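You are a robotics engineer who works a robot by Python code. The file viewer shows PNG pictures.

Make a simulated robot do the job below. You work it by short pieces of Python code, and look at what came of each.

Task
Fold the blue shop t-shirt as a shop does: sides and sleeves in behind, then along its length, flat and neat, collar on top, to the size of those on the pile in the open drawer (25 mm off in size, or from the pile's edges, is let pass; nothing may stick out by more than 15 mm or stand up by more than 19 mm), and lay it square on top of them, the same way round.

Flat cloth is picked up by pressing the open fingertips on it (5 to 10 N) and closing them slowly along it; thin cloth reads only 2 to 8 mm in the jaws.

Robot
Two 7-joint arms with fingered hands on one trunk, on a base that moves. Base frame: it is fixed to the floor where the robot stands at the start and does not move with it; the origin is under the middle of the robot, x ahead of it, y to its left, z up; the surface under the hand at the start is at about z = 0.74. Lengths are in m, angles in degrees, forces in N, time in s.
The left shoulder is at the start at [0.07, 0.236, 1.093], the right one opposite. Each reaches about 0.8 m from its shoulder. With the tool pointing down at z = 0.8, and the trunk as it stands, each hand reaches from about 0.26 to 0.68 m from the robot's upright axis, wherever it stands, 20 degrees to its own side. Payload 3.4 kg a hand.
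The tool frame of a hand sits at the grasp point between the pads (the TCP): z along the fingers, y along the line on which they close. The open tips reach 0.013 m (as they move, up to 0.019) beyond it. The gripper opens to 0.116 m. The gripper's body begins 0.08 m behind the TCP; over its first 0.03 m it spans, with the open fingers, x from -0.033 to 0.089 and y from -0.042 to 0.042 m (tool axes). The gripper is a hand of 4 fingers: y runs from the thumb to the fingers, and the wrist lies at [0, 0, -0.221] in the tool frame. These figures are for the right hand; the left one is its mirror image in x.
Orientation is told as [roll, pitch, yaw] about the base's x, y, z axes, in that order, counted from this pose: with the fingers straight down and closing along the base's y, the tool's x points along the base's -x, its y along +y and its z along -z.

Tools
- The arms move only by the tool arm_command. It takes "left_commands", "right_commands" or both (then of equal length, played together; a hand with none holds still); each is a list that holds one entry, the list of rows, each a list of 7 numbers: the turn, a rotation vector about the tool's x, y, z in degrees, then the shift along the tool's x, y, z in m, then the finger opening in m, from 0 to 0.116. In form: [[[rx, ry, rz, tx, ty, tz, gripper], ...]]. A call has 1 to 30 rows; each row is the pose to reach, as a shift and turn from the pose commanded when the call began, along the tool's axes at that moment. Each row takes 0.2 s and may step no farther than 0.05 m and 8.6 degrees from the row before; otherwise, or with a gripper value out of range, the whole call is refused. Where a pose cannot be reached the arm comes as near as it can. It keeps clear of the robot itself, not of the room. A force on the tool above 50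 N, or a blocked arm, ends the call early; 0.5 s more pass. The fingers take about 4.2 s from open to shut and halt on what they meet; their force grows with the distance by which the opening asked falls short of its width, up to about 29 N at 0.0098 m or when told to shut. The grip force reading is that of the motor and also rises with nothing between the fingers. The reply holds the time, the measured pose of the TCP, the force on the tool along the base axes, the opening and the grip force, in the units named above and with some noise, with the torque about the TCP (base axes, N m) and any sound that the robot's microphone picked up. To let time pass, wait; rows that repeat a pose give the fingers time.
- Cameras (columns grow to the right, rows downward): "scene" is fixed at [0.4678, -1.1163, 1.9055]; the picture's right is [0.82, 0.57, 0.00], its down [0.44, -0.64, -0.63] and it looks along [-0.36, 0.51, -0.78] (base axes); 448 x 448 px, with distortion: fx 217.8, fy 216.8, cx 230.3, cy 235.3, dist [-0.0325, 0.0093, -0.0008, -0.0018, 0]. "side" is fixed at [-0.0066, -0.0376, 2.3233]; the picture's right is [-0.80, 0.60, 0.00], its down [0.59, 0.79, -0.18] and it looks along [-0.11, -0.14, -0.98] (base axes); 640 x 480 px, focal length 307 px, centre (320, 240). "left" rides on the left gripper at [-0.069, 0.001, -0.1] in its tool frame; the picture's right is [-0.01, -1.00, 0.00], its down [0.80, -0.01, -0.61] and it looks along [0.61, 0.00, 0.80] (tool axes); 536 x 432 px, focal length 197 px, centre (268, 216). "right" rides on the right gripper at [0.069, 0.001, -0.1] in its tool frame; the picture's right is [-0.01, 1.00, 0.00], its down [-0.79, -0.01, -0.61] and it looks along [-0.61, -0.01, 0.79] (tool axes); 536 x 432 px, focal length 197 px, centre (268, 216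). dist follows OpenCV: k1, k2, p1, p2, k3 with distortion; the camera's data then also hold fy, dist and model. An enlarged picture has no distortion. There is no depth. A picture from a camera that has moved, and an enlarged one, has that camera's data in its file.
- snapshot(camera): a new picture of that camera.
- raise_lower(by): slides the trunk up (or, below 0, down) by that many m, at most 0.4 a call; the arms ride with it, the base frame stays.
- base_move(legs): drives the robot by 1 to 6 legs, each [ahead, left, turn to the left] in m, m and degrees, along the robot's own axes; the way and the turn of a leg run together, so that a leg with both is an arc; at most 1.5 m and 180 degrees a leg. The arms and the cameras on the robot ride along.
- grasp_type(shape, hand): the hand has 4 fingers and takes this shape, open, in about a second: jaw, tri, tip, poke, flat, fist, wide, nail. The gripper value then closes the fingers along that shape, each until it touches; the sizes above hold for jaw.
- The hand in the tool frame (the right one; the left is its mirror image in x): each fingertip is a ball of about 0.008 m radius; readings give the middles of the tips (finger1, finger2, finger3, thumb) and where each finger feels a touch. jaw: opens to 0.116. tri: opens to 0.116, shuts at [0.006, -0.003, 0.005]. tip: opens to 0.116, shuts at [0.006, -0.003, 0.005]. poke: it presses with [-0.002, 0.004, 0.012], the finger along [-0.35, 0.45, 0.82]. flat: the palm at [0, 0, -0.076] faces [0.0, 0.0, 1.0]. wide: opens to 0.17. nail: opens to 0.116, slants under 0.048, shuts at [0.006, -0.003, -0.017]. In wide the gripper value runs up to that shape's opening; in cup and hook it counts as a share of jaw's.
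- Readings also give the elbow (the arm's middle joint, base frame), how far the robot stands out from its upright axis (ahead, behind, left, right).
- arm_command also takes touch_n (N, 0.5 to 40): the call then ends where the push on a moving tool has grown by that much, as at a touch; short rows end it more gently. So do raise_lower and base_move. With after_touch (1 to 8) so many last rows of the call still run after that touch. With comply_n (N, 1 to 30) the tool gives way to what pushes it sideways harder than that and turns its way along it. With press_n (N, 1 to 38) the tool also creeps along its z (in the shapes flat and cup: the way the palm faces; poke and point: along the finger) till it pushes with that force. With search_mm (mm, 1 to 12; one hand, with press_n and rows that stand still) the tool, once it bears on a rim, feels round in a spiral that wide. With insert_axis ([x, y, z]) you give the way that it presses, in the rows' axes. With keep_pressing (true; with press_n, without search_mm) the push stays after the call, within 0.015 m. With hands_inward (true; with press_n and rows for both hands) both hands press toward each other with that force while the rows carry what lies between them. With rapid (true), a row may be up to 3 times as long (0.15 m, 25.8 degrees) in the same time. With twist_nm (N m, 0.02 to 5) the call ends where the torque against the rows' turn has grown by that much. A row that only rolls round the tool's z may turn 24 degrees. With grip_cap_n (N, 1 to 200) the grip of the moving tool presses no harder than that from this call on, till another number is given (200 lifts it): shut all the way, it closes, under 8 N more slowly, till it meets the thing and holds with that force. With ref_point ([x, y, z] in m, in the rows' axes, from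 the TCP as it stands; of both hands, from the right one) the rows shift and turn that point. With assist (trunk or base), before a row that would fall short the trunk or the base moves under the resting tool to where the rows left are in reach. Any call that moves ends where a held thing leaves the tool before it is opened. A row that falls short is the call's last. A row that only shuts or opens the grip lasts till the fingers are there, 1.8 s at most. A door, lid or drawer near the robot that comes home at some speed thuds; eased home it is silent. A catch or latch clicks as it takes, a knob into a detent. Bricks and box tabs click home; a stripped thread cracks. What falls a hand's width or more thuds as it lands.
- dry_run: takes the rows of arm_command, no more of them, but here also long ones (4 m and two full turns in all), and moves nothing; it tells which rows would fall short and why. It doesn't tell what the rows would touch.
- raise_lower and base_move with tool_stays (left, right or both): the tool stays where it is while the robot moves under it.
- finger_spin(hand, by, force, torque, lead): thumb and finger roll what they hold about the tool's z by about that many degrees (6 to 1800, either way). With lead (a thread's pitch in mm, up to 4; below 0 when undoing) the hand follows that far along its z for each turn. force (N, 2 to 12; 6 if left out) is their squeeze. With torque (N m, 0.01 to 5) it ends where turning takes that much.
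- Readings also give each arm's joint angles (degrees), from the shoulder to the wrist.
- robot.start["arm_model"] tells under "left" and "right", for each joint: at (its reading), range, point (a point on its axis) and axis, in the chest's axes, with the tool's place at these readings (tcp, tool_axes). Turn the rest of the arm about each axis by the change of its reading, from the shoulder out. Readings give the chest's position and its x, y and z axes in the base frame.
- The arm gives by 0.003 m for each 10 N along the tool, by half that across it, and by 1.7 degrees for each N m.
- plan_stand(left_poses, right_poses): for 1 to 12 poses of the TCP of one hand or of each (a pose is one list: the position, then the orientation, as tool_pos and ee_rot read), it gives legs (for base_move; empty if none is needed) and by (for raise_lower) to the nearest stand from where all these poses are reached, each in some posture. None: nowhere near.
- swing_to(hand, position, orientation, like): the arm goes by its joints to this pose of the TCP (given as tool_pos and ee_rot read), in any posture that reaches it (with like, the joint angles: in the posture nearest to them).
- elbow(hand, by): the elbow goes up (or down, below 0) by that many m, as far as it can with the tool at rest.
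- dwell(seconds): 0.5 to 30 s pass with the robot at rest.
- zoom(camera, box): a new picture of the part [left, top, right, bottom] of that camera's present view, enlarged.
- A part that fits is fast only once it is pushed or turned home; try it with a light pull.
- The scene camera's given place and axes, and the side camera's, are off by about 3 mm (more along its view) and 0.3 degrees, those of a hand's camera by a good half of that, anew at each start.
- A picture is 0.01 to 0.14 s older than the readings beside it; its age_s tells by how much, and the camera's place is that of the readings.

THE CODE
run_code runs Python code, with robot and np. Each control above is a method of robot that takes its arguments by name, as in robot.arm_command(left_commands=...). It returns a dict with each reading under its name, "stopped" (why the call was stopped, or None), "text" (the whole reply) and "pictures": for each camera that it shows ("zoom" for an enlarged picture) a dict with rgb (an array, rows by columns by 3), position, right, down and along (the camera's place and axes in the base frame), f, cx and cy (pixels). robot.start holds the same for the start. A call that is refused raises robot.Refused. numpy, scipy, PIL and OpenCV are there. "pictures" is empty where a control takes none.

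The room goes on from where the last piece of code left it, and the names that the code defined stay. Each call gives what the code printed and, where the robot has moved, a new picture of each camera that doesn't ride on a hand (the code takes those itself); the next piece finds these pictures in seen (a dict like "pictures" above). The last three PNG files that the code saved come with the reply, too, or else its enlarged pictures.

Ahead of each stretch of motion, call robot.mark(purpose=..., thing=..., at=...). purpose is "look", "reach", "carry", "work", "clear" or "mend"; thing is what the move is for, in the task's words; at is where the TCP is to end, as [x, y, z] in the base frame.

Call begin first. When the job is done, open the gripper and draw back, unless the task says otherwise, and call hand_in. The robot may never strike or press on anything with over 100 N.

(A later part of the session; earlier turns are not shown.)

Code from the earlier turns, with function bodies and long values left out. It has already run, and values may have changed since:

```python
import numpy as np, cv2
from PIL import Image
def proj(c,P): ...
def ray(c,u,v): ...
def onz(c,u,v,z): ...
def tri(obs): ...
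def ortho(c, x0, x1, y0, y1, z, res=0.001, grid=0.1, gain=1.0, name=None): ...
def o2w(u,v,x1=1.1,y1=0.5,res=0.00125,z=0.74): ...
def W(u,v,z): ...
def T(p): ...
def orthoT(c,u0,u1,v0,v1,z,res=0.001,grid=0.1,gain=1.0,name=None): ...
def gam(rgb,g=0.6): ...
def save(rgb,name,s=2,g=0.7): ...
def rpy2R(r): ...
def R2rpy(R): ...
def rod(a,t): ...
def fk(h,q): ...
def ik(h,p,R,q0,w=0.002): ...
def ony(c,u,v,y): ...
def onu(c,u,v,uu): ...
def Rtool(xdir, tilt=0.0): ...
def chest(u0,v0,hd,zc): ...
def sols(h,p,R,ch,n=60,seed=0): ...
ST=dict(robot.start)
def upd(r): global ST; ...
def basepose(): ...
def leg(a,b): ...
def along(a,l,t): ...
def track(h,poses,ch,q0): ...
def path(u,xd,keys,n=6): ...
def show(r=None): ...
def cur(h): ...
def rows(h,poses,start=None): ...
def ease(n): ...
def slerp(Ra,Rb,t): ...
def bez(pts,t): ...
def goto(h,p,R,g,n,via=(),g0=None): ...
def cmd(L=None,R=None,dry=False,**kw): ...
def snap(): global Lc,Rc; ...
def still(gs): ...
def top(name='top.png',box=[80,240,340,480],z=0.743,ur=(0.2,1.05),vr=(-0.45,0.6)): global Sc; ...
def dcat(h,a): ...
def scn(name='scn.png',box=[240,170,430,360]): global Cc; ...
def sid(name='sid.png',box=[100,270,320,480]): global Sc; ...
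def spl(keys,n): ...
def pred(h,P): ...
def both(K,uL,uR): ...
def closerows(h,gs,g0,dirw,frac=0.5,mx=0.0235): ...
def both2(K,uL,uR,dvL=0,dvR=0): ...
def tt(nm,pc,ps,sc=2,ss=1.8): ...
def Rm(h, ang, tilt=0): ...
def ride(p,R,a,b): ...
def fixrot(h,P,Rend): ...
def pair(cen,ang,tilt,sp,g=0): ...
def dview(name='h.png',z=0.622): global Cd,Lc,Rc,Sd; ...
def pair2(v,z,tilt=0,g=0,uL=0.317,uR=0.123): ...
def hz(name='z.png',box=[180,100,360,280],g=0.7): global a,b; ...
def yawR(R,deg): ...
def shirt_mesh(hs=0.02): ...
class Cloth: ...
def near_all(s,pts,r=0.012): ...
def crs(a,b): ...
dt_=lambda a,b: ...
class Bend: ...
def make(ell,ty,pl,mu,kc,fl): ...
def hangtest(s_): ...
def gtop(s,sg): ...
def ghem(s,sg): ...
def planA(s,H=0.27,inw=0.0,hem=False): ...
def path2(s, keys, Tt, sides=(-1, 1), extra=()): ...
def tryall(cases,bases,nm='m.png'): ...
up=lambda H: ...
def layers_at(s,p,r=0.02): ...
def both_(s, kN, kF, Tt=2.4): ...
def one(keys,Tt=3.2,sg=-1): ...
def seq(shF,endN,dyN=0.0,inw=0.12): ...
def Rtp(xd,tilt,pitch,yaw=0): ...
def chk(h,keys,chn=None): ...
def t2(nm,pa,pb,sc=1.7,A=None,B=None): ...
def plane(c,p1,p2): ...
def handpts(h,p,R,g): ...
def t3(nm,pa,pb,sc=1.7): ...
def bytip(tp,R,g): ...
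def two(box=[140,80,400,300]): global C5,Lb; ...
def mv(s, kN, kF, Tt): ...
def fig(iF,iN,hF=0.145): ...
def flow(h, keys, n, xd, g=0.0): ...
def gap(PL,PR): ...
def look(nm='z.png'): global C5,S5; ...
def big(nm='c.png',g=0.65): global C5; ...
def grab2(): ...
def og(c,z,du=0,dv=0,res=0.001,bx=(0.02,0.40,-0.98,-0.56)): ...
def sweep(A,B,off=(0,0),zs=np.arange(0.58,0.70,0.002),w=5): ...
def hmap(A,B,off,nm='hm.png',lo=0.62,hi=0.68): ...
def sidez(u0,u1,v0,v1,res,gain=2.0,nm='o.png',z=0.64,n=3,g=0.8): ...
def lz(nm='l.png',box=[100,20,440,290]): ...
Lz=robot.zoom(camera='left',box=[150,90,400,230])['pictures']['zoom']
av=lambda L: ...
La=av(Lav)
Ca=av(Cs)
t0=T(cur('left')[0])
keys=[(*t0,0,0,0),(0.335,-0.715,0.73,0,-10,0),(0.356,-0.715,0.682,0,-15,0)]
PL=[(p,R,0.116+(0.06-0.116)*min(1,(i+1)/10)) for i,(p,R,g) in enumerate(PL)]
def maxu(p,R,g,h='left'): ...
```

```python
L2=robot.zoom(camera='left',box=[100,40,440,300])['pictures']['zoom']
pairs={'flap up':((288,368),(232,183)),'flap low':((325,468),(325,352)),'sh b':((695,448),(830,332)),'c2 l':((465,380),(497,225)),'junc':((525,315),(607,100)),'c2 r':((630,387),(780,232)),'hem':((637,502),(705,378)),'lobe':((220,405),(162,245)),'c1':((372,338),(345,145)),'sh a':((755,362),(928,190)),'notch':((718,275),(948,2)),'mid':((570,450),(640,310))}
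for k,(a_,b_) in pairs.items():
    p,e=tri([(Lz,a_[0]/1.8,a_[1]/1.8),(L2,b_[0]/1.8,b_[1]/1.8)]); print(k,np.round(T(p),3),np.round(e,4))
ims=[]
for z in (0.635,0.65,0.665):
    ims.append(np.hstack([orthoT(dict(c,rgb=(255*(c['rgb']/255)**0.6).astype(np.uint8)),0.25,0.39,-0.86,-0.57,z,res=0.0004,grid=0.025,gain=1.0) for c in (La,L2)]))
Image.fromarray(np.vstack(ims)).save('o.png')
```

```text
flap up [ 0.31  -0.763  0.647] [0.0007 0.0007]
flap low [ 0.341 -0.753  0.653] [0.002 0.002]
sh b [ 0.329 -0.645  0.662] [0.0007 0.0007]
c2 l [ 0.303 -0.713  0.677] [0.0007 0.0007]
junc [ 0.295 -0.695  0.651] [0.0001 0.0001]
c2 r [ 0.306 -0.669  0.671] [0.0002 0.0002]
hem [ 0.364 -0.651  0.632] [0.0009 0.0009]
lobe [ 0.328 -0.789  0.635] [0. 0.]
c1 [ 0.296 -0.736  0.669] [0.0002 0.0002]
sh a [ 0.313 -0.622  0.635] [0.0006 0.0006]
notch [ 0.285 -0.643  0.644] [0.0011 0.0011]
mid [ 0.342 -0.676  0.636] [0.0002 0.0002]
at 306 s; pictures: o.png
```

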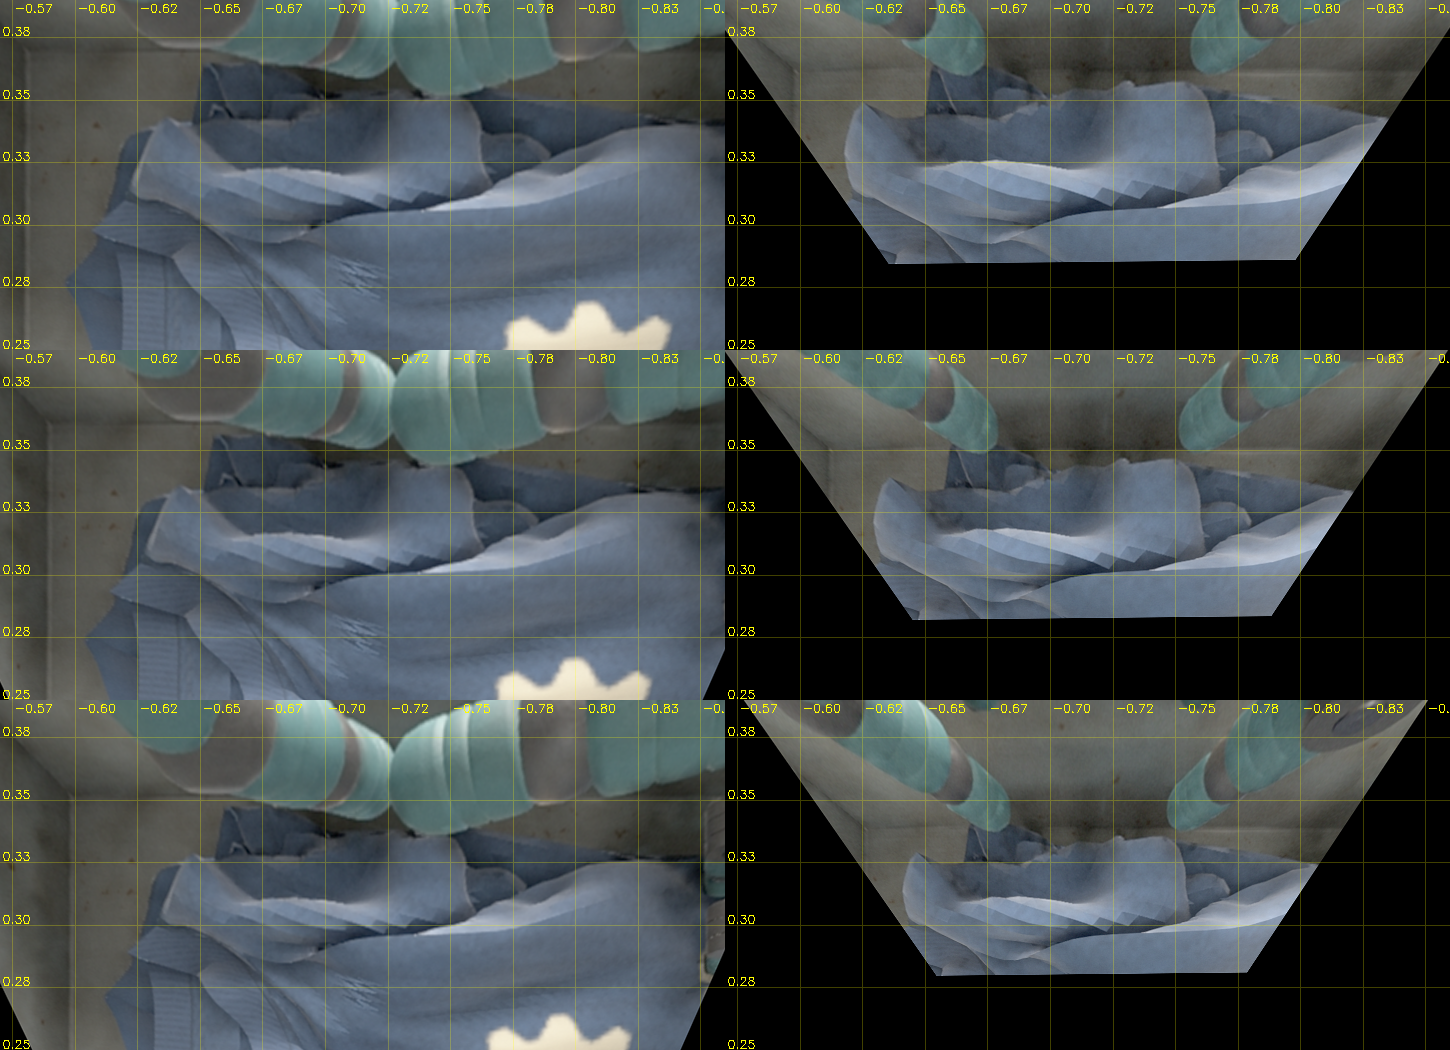

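```python
keys=[(0.356,-0.715,0.682,0,-15,0),(0.353,-0.715,0.667,0,-14,0),(0.344,-0.715,0.654,0,-11,0),(0.334,-0.715,0.644,0,-6,0)]
PL=flow('left',keys,8,1,g=0.06)
r=cmd(PL,None); show()
r=upd(robot.arm_command(left_commands=still([0.06]*4),press_n=6)); show()
lz('l.png',box=[100,20,440,290]); big()
```

```text
t 308.4 stopped None base [-0.205 -0.777  2.2  ] chest z 1.0527 out [0.57, 0.26, 0.33, 0.41]
left T [ 0.3342 -0.7148  0.6447] rot [0.0, 6.2, 158.7] F [2.3 0.4 2.5] w 0.0597 gf 0.0 elb [ 0.102 -0.501  0.937] q [ 64.  11. -85.  64.  62. -75. -38.]
right T [ 0.3093 -0.8972  0.6424] rot [-0.2, 0.2, -21.2] F [ 0.3 -0.6  3.5] w 0.0238 gf 0.7 elb [ 0.135 -1.095  1.019] q [  86.   26. -118.   78.  -88.   60.  145.]
t 309.6 stopped None base [-0.205 -0.777  2.2  ] chest z 1.0528 out [0.57, 0.26, 0.33, 0.41]
left T [ 0.3345 -0.7145  0.6436] rot [0.1, 6.1, 158.7] F [1.4 0.5 4.4] w 0.0597 gf 0.1 elb [ 0.102 -0.501  0.936] q [ 64.  11. -85.  63.  62. -75. -38.]
right T [ 0.3093 -0.8973  0.6425] rot [-0.2, 0.2, -21.2] F [ 0.3 -1.   3.4] w 0.0238 gf 0.7 elb [ 0.135 -1.095  1.019] q [  85.   26. -118.   78.  -88.   60.  145.]
at 310 s; pictures: scene, side, l.png, c.png
```

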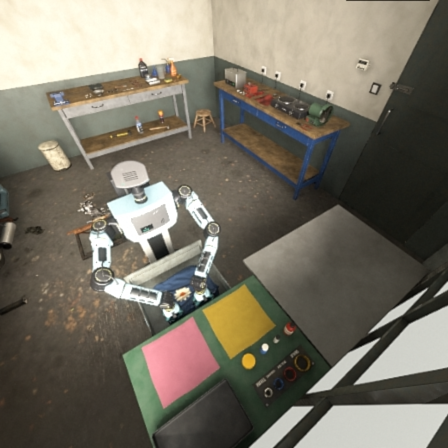

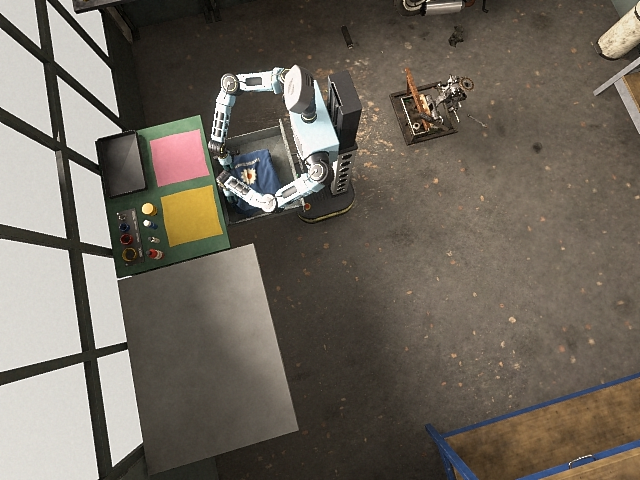

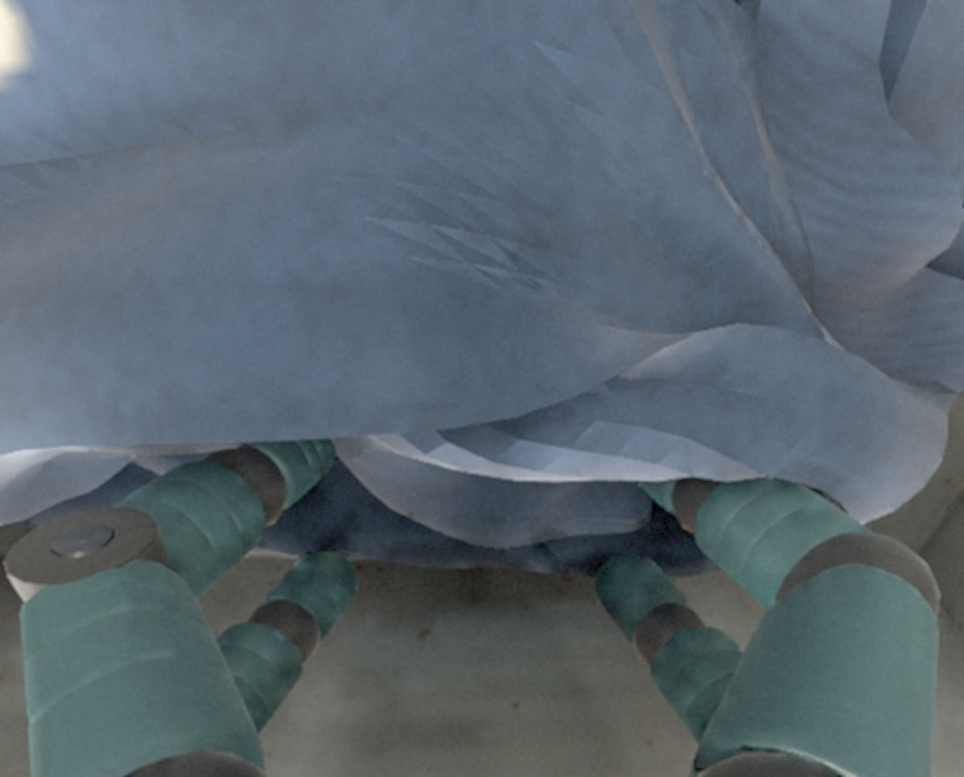

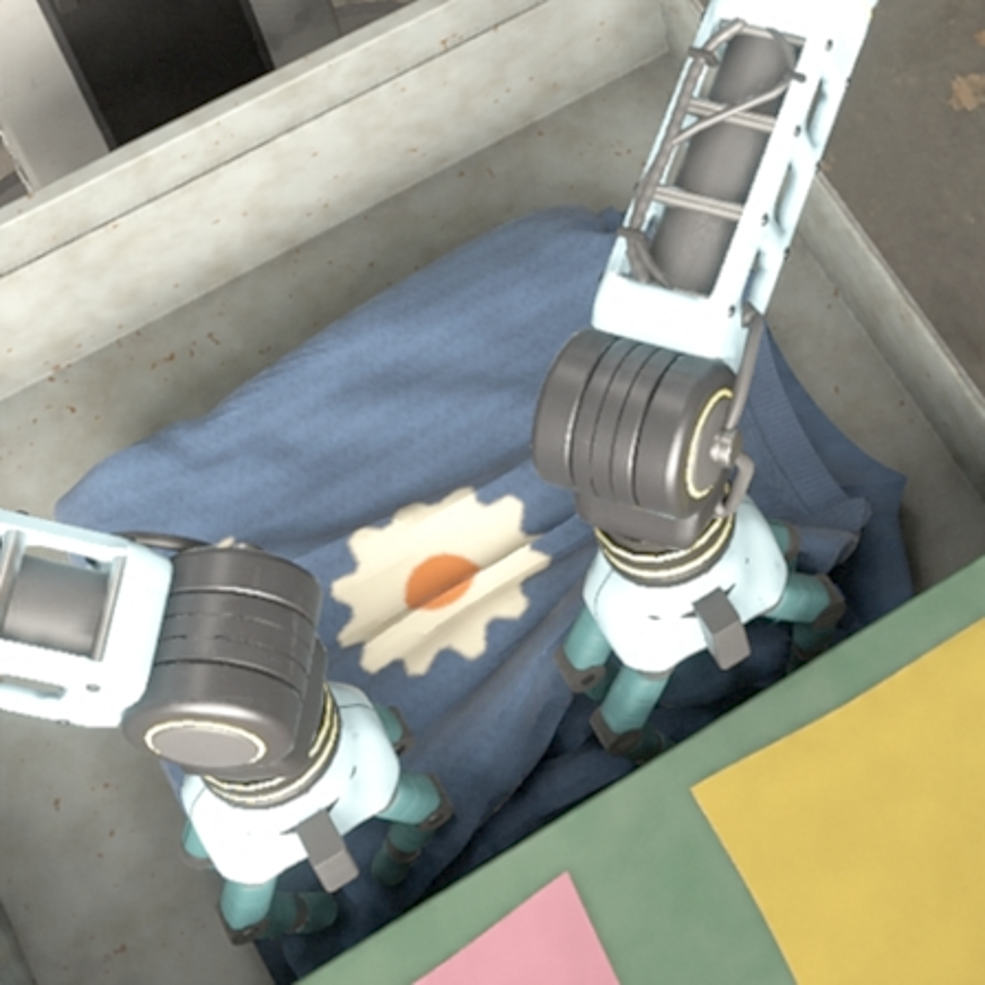

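```python
robot.mark(purpose='mend',thing='blue shop t-shirt',at=list(W(0.262,-0.715,0.69)))
keys=[(0.334,-0.715,0.6436,0,-6,0),(0.341,-0.715,0.668,0,-7,0),(0.333,-0.715,0.704,0,-5,0),(0.295,-0.715,0.712,0,-2,0),(0.262,-0.715,0.695,0,0,0)]
PL=flow('left',keys,11,1,g=0.06)
r=cmd(PL,None); show()
L3=lz('l.png',box=[100,60,440,330]); big()
```

```text
t 312.9 stopped None base [-0.205 -0.777  2.2  ] chest z 1.0527 out [0.56, 0.26, 0.37, 0.41]
left T [ 0.2618 -0.7153  0.6934] rot [-0.3, 0.4, 158.7] F [-0.4  0.4  0.1] w 0.0597 gf 0.0 elb [ 0.095 -0.46   0.943] q [ 65.  20. -82.  86.  66. -87. -27.]
right T [ 0.3093 -0.8972  0.6424] rot [-0.2, 0.2, -21.2] F [ 0.3 -1.   3.3] w 0.0238 gf 0.3 elb [ 0.135 -1.095  1.019] q [  85.   26. -118.   78.  -88.   60.  145.]
at 313 s; pictures: scene, side, l.png, c.png
```

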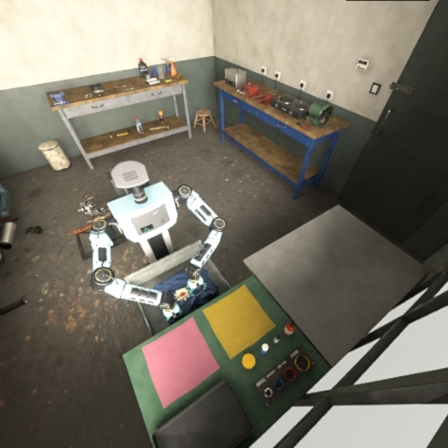

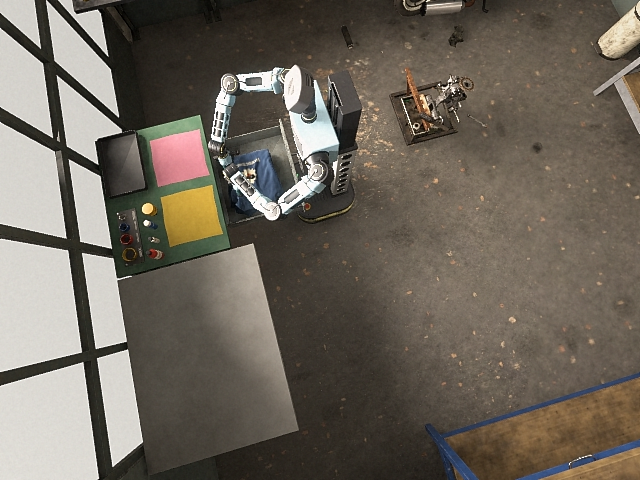

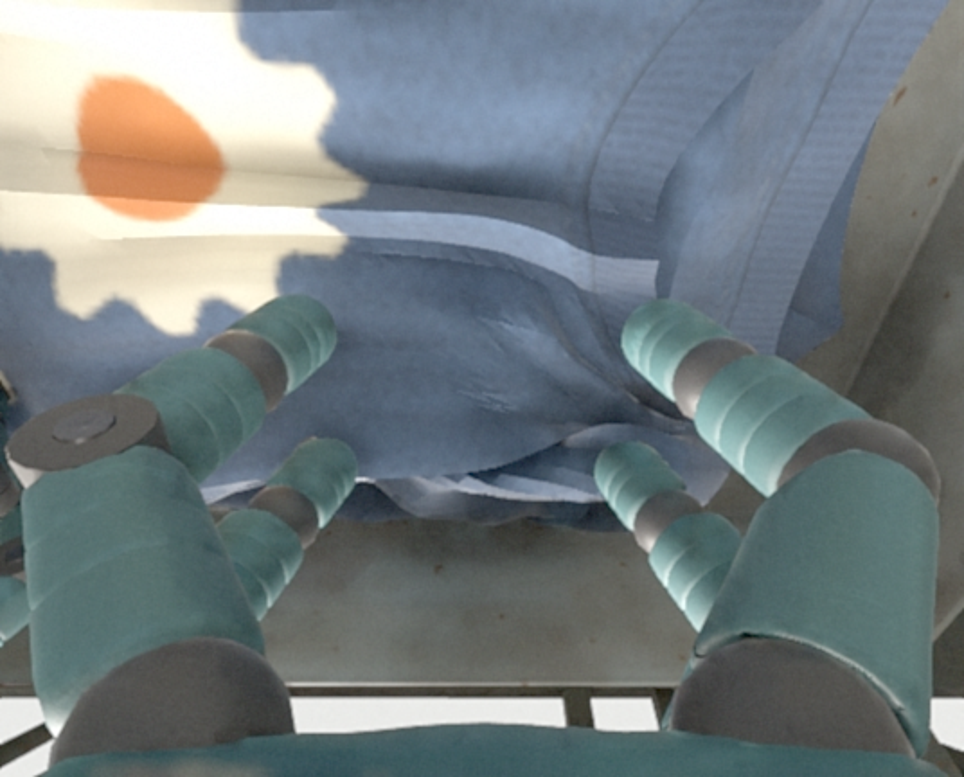

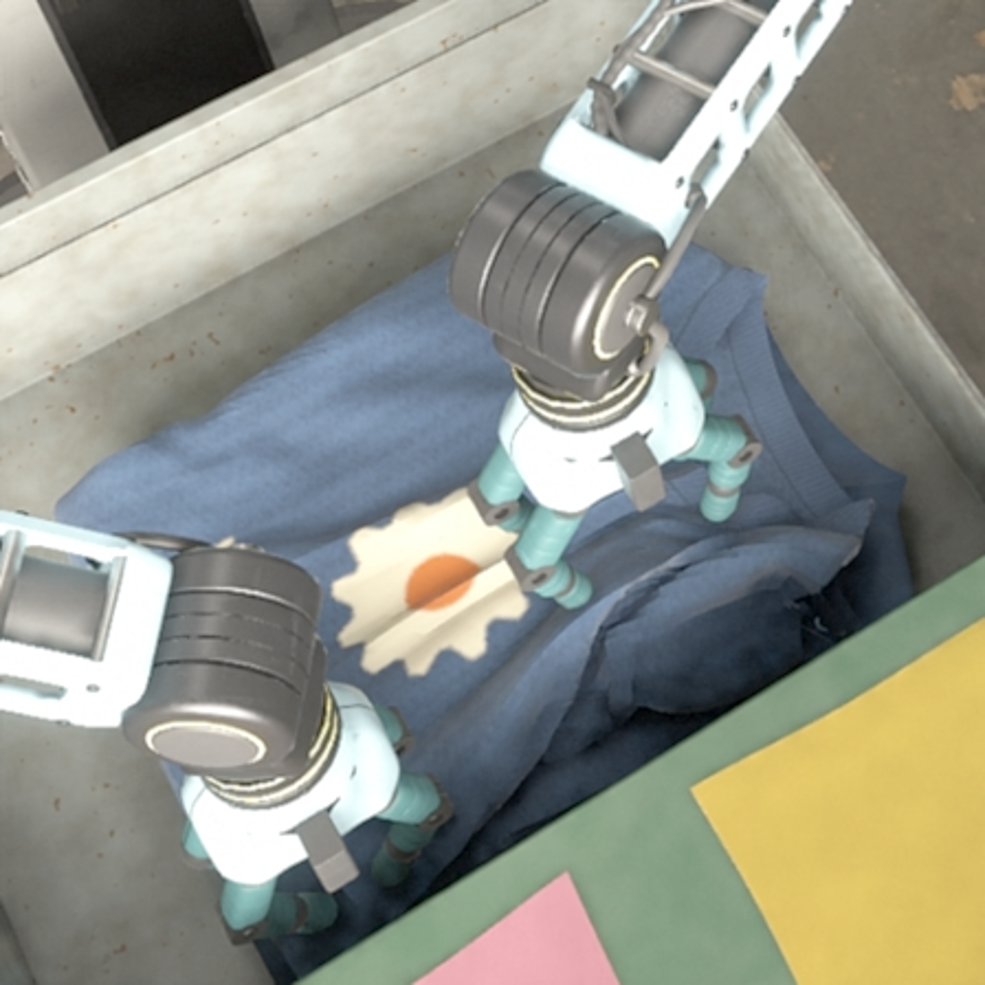

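```python
robot.mark(purpose='mend',thing='blue shop t-shirt',at=list(W(0.312,-0.715,0.644)))
keys=[(0.262,-0.715,0.694,0,0,0),(0.262,-0.715,0.672,0,0,0),(0.276,-0.715,0.664,0,0,0),(0.294,-0.715,0.658,0,0,0)]
PL=flow('left',keys,9,1,g=0.06)
r=cmd(PL,None); show()
L3=lz('l.png',box=[100,60,440,330]); big()
```

```text
t 315.4 stopped None base [-0.205 -0.777  2.2  ] chest z 1.0515 out [0.56, 0.26, 0.35, 0.41]
left T [ 0.294  -0.7149  0.6583] rot [0.1, -0.1, 158.6] F [-1.2  0.6  0.3] w 0.0597 gf 0.0 elb [ 0.099 -0.484  0.936] q [ 64.  15. -84.  72.  66. -82. -35.]
right T [ 0.3093 -0.8972  0.6425] rot [-0.2, 0.2, -21.2] F [ 0.3 -0.6  3.2] w 0.0238 gf 0.1 elb [ 0.135 -1.095  1.018] q [  86.   26. -118.   78.  -88.   60.  145.]
at 315 s; pictures: scene, side, l.png, c.png
```

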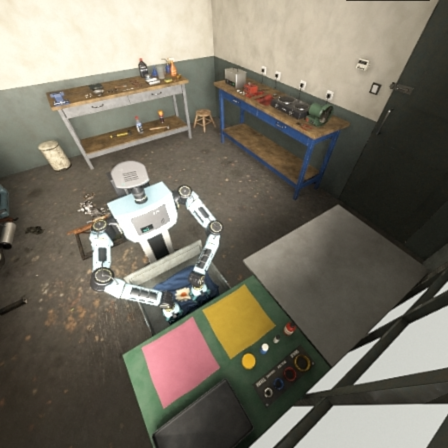

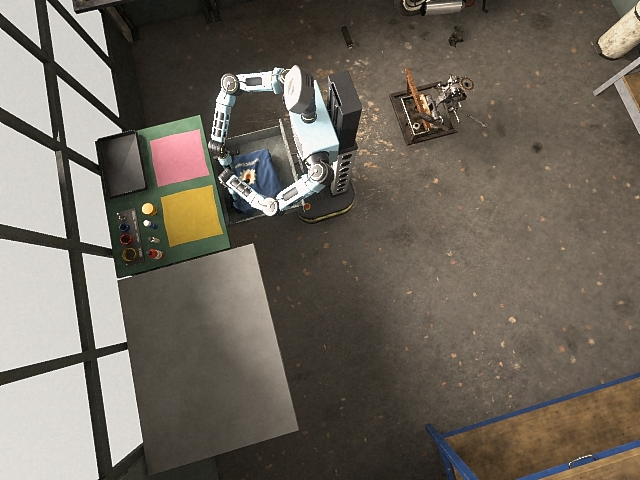

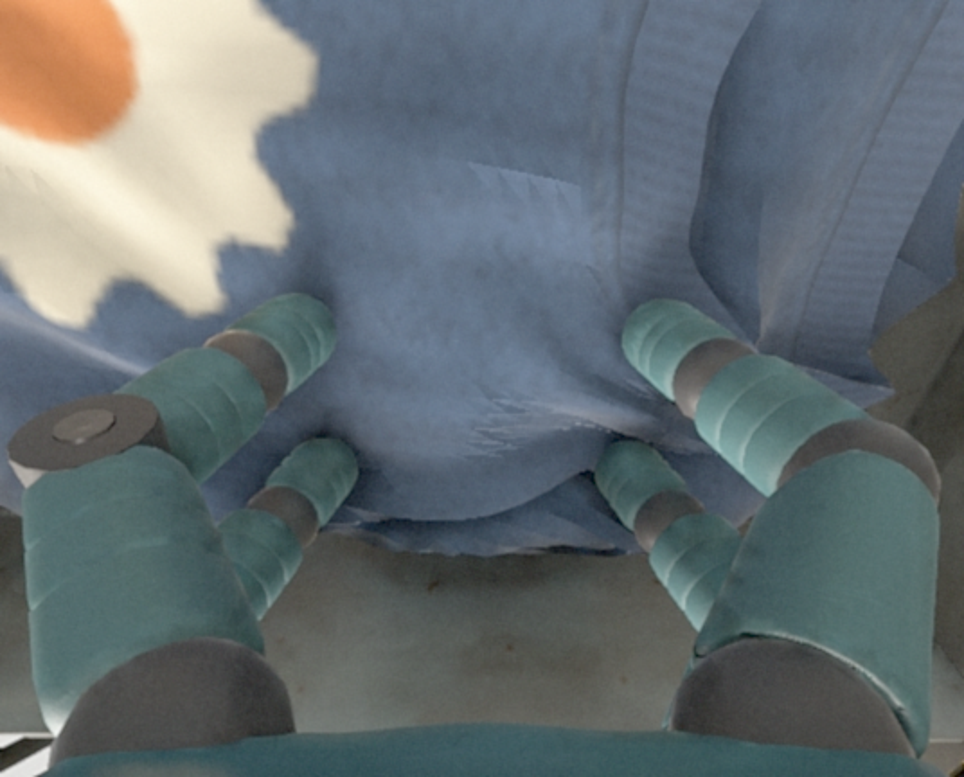

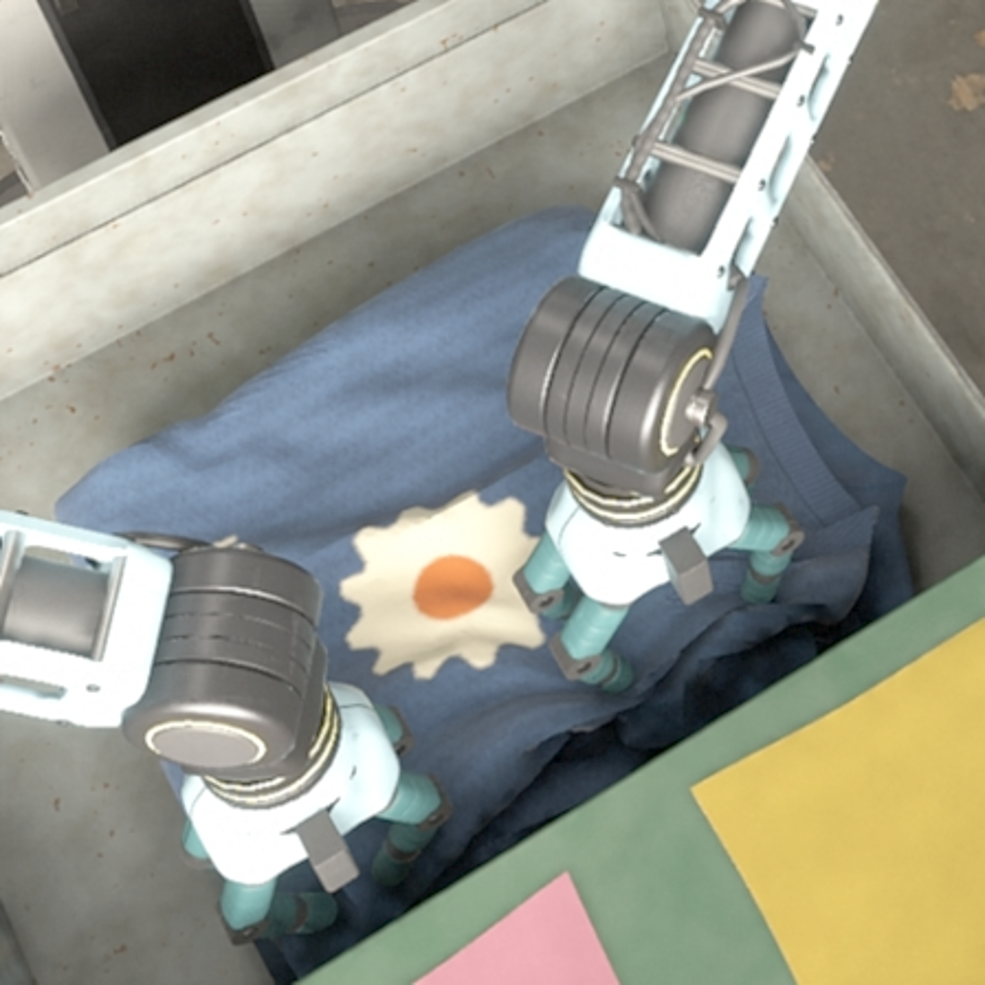

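```python
def farview(zs=(0.635,0.65),box=[100,100,440,330],nm='o.png',u0=0.25,u1=0.40,v0=-0.88,v1=-0.57):
    global La,Ca
    La=av([robot.zoom(camera='left',box=box)['pictures']['zoom'] for _ in range(3)])
    P_=proj(seen['scene'],W(0.31,-0.72,0.645)); a_,b_=int(P_[0]),int(P_[1])
    Ca=av([robot.zoom(camera='scene',box=[a_-28,b_-28,a_+28,b_+28])['pictures']['zoom'] for _ in range(4)])
    ims=[np.hstack([orthoT(dict(c,rgb=(255*(c['rgb']/255)**0.55).astype(np.uint8)),u0,u1,v0,v1,z,res=0.0004,grid=0.025,gain=1.0) for c in (La,Ca)]) for z in zs]
    Image.fromarray(np.vstack(ims)).save(nm)
farview(zs=(0.635,0.65))
c=robot.zoom(camera='right',box=[280,60,536,280])['pictures']['zoom']; save(c['rgb'],'r.png',1.8,0.55)
```

```text
at 315 s; pictures: o.png, r.png
```

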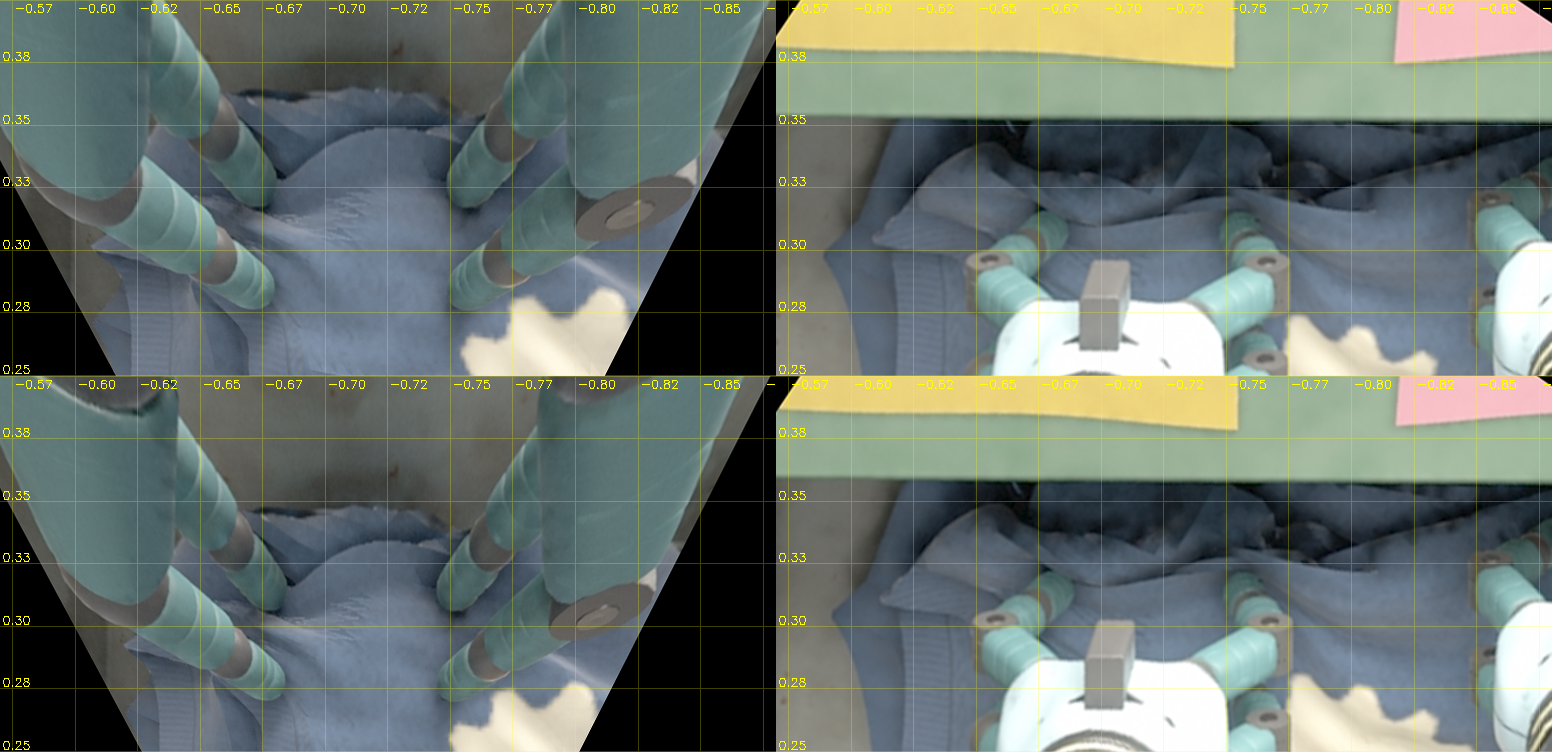

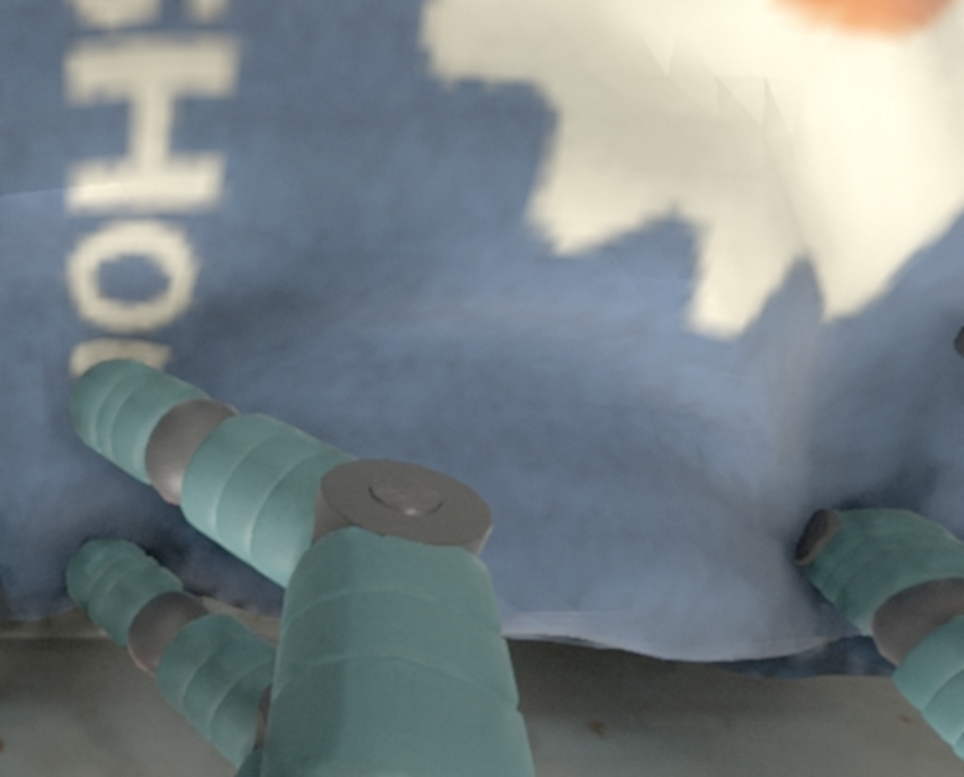

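```python
keys=[(0.294,-0.715,0.658,0,0,0),(0.303,-0.715,0.652,0,0,0),(0.308,-0.715,0.644,0,0,0)]
PL=flow('left',keys,5,1,g=0.06)
r=cmd(PL,None); show()
r=upd(robot.arm_command(left_commands=still([0.06]*5),press_n=9)); show()
farview(zs=(0.635,)); big(); sidez(0.02,0.40,-0.98,-0.56,0.0005,nm='s.png',gain=1.3)
```

```text
t 317.1 stopped None base [-0.205 -0.777  2.2  ] chest z 1.0516 out [0.56, 0.26, 0.33, 0.41]
left T [ 0.3066 -0.7155  0.6459] rot [0.2, 0.0, 158.5] F [-3.1  0.4  5.7] w 0.0601 gf 0.0 elb [ 0.101 -0.497  0.933] q [ 64.  12. -84.  65.  66. -80. -38.]
right T [ 0.3091 -0.8972  0.6426] rot [-0.2, 0.2, -21.2] F [ 0.6 -0.8  3.6] w 0.0241 gf 0.5 elb [ 0.135 -1.095  1.018] q [  86.   26. -118.   78.  -88.   60.  145.]
t 318.3 stopped None base [-0.205 -0.777  2.2  ] chest z 1.0516 out [0.56, 0.26, 0.33, 0.41]
left T [ 0.3073 -0.7157  0.6443] rot [0.2, 0.0, 158.5] F [-2.9  0.7  6.9] w 0.0594 gf 0.1 elb [ 0.1   -0.499  0.933] q [ 64.  12. -84.  65.  66. -79. -39.]
right T [ 0.3095 -0.8974  0.6429] rot [-0.2, 0.2, -21.2] F [ 0.3 -0.2  2.6] w 0.0241 gf 0.9 elb [ 0.135 -1.095  1.018] q [  86.   26. -118.   78.  -88.   60.  145.]
at 319 s; pictures: scene, side, o.png, c.png, s.png
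```

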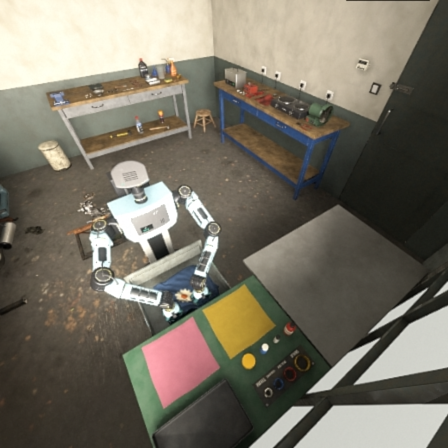

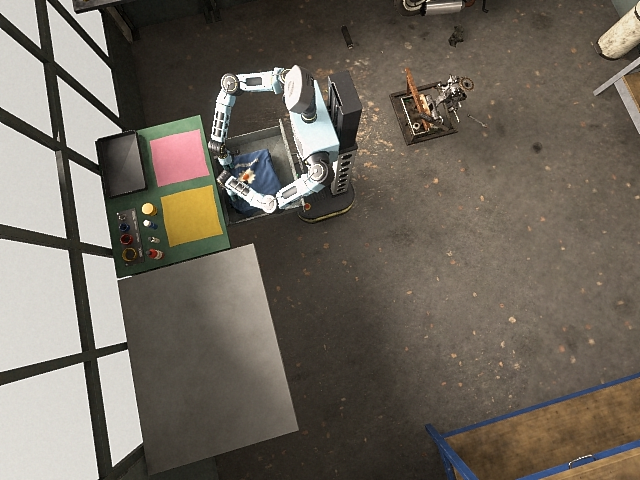

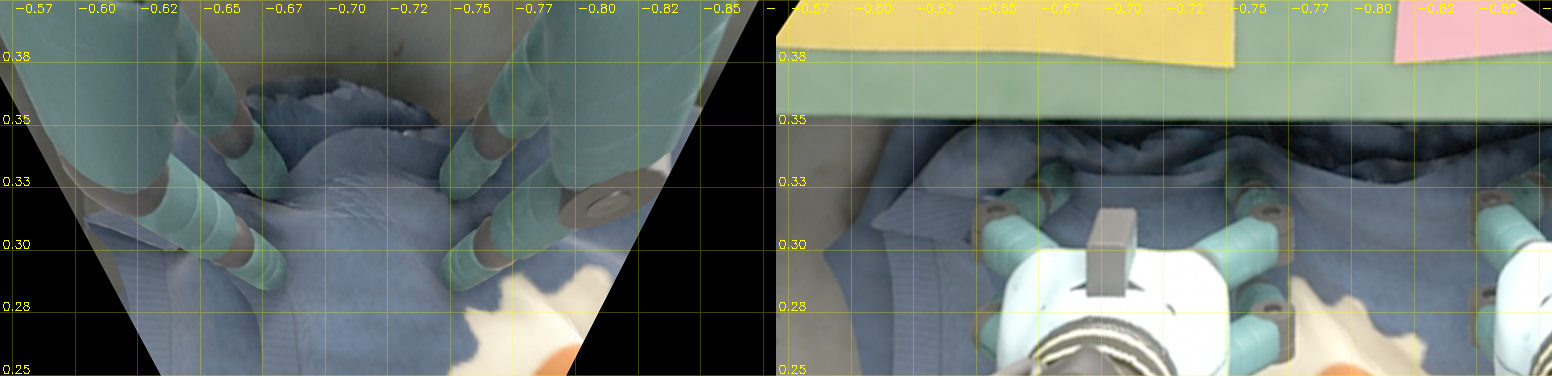

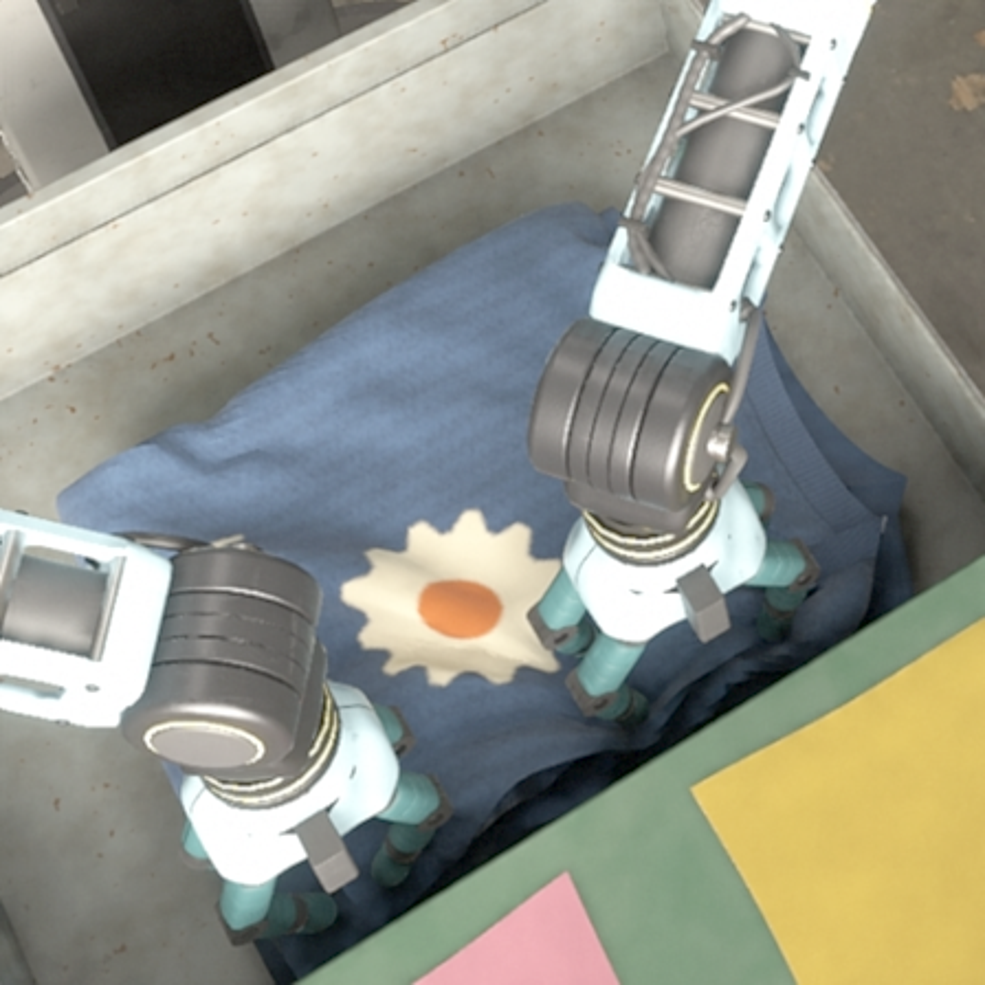

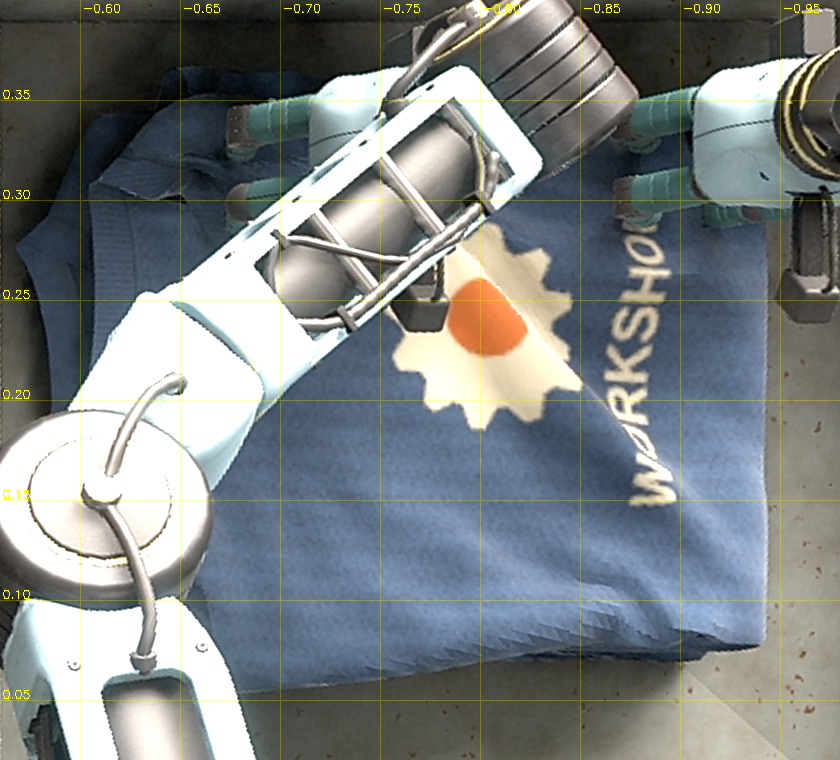

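```python
tl=T(cur('left')[0]); tr=T(cur('right')[0])
kL=[(*tl,0,0,0),(0.305,-0.716,0.675,0,0,0),(0.22,-0.712,0.725,0,4,0),(0.10,-0.705,0.73,0,10,0),(0.04,-0.70,0.70,0,14,0)]
PL=flow('left',kL,20,1,g=0.06)
chk('left',[(p,R) for p,R,g in PL[3::2]]+[(W(0.022,-0.70,0.65),Rtp(1,0,14)),(W(0.055,-0.70,0.648),Rtp(1,0,10))])
print(cmd(PL,None,dry=True)['text'][:400])
print(handpts('left',W(0.022,-0.70,0.645),Rtp(1,0,14),0.06))
```

```text
left [ 0.306 -0.716  0.66 ] err 0.0000 [ 65.  12. -83.  66.  67. -81. -38.] [ 0.1  -0.5   0.94]
left [ 0.305 -0.716  0.675] err 0.0000 [ 66.  13. -83.  69.  68. -83. -37.] [ 0.1  -0.49  0.94]
left [ 0.275 -0.715  0.703] err 0.0000 [ 67.  18. -82.  80.  69. -88. -31.] [ 0.1  -0.47  0.95]
left [ 0.22  -0.712  0.725] err 0.0000 [ 66.  24. -81.  95.  72. -93. -23.] [ 0.09 -0.44  0.95]
left [ 0.156 -0.709  0.729] err 0.0000 [ 64.  28. -81. 108.  74. -95. -15.] [ 0.08 -0.42  0.94]
left [ 0.101 -0.705  0.73 ] err 0.0000 [ 61.  32. -82. 118.  75. -96.  -8.] [ 0.07 -0.41  0.94]
left [ 0.07  -0.703  0.724] err 0.0000 [ 59.  33. -83. 123.  74. -96.  -4.] [ 0.06 -0.4   0.93]
left [ 0.05  -0.701  0.711] err 0.0000 [ 57.  34. -85. 124.  73. -95.  -3.] [ 0.05 -0.4   0.92]
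left [ 0.04 -0.7   0.7 ] err 0.0000 [ 56.  34. -87. 125.  72. -93.  -3.] [ 0.05 -0.4   0.92]
left [ 0.022 -0.7    0.65 ] err 0.0000 [ 51.  34. -92. 122.  64. -88.  -4.] [ 0.04 -0.4   0.9 ]
left [ 0.055 -0.7    0.648] err 0.0000 [ 53.  33. -91. 119.  62. -87.  -6.] [ 0.04 -0.4   0.9 ]
every row is in reach
left fingertips at the last pose, as now bent (base frame): [[-0.248, -0.696, 0.698], [-0.214, -0.709, 0.688], [-0.186, -0.638, 0.689], [-0.22, -0.625, 0.698]]
{'tip+': [0.039, -0.738, 0.636], 'tip-': [0.039, -0.662, 0.636], 'tip+b': [0.002, -0.738, 0.645], 'tip-b': [0.002, -0.662, 0.645], 'kn+': [0.06, -0.769, 0.687], 'kn-': [0.06, -0.631, 0.687], 'kn+b': [0.008, -0.769, 0.7], 'kn-b': [0.008, -0.631, 0.7], 'cam': [-0.041, -0.7, 0.764], 'box': [0.102, -0.7, 0.738], 'wrist': [0.075, -0.7, 0.859]}
at 319 s; pictures: scene, side
```

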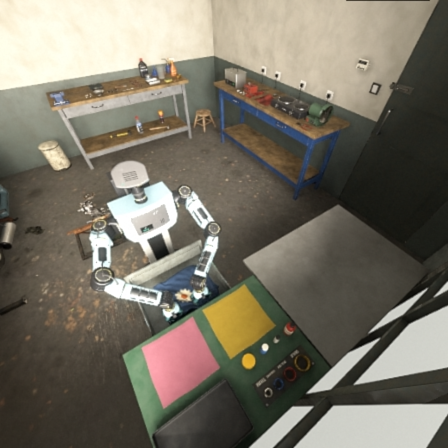

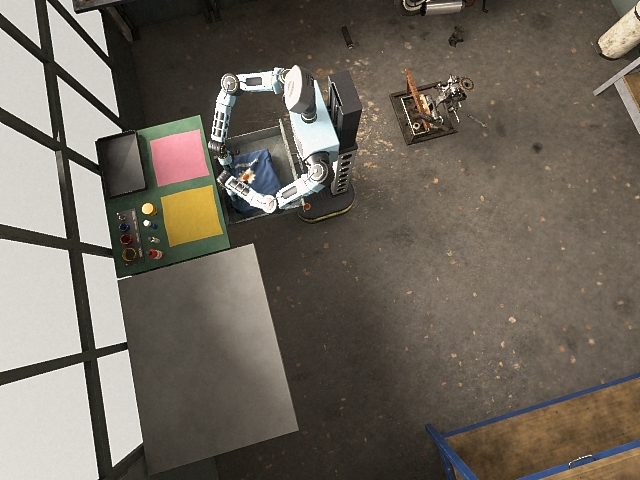

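```python
c=robot.zoom(camera='right',box=[150,80,400,280])['pictures']['zoom']; save(c['rgb'],'r.png',1.8,0.55)
c=robot.zoom(camera='left',box=[0,60,200,260])['pictures']['zoom']; save(c['rgb'],'l.png',1.8,0.55)
```

```text
at 319 s; pictures: r.png, l.png
```

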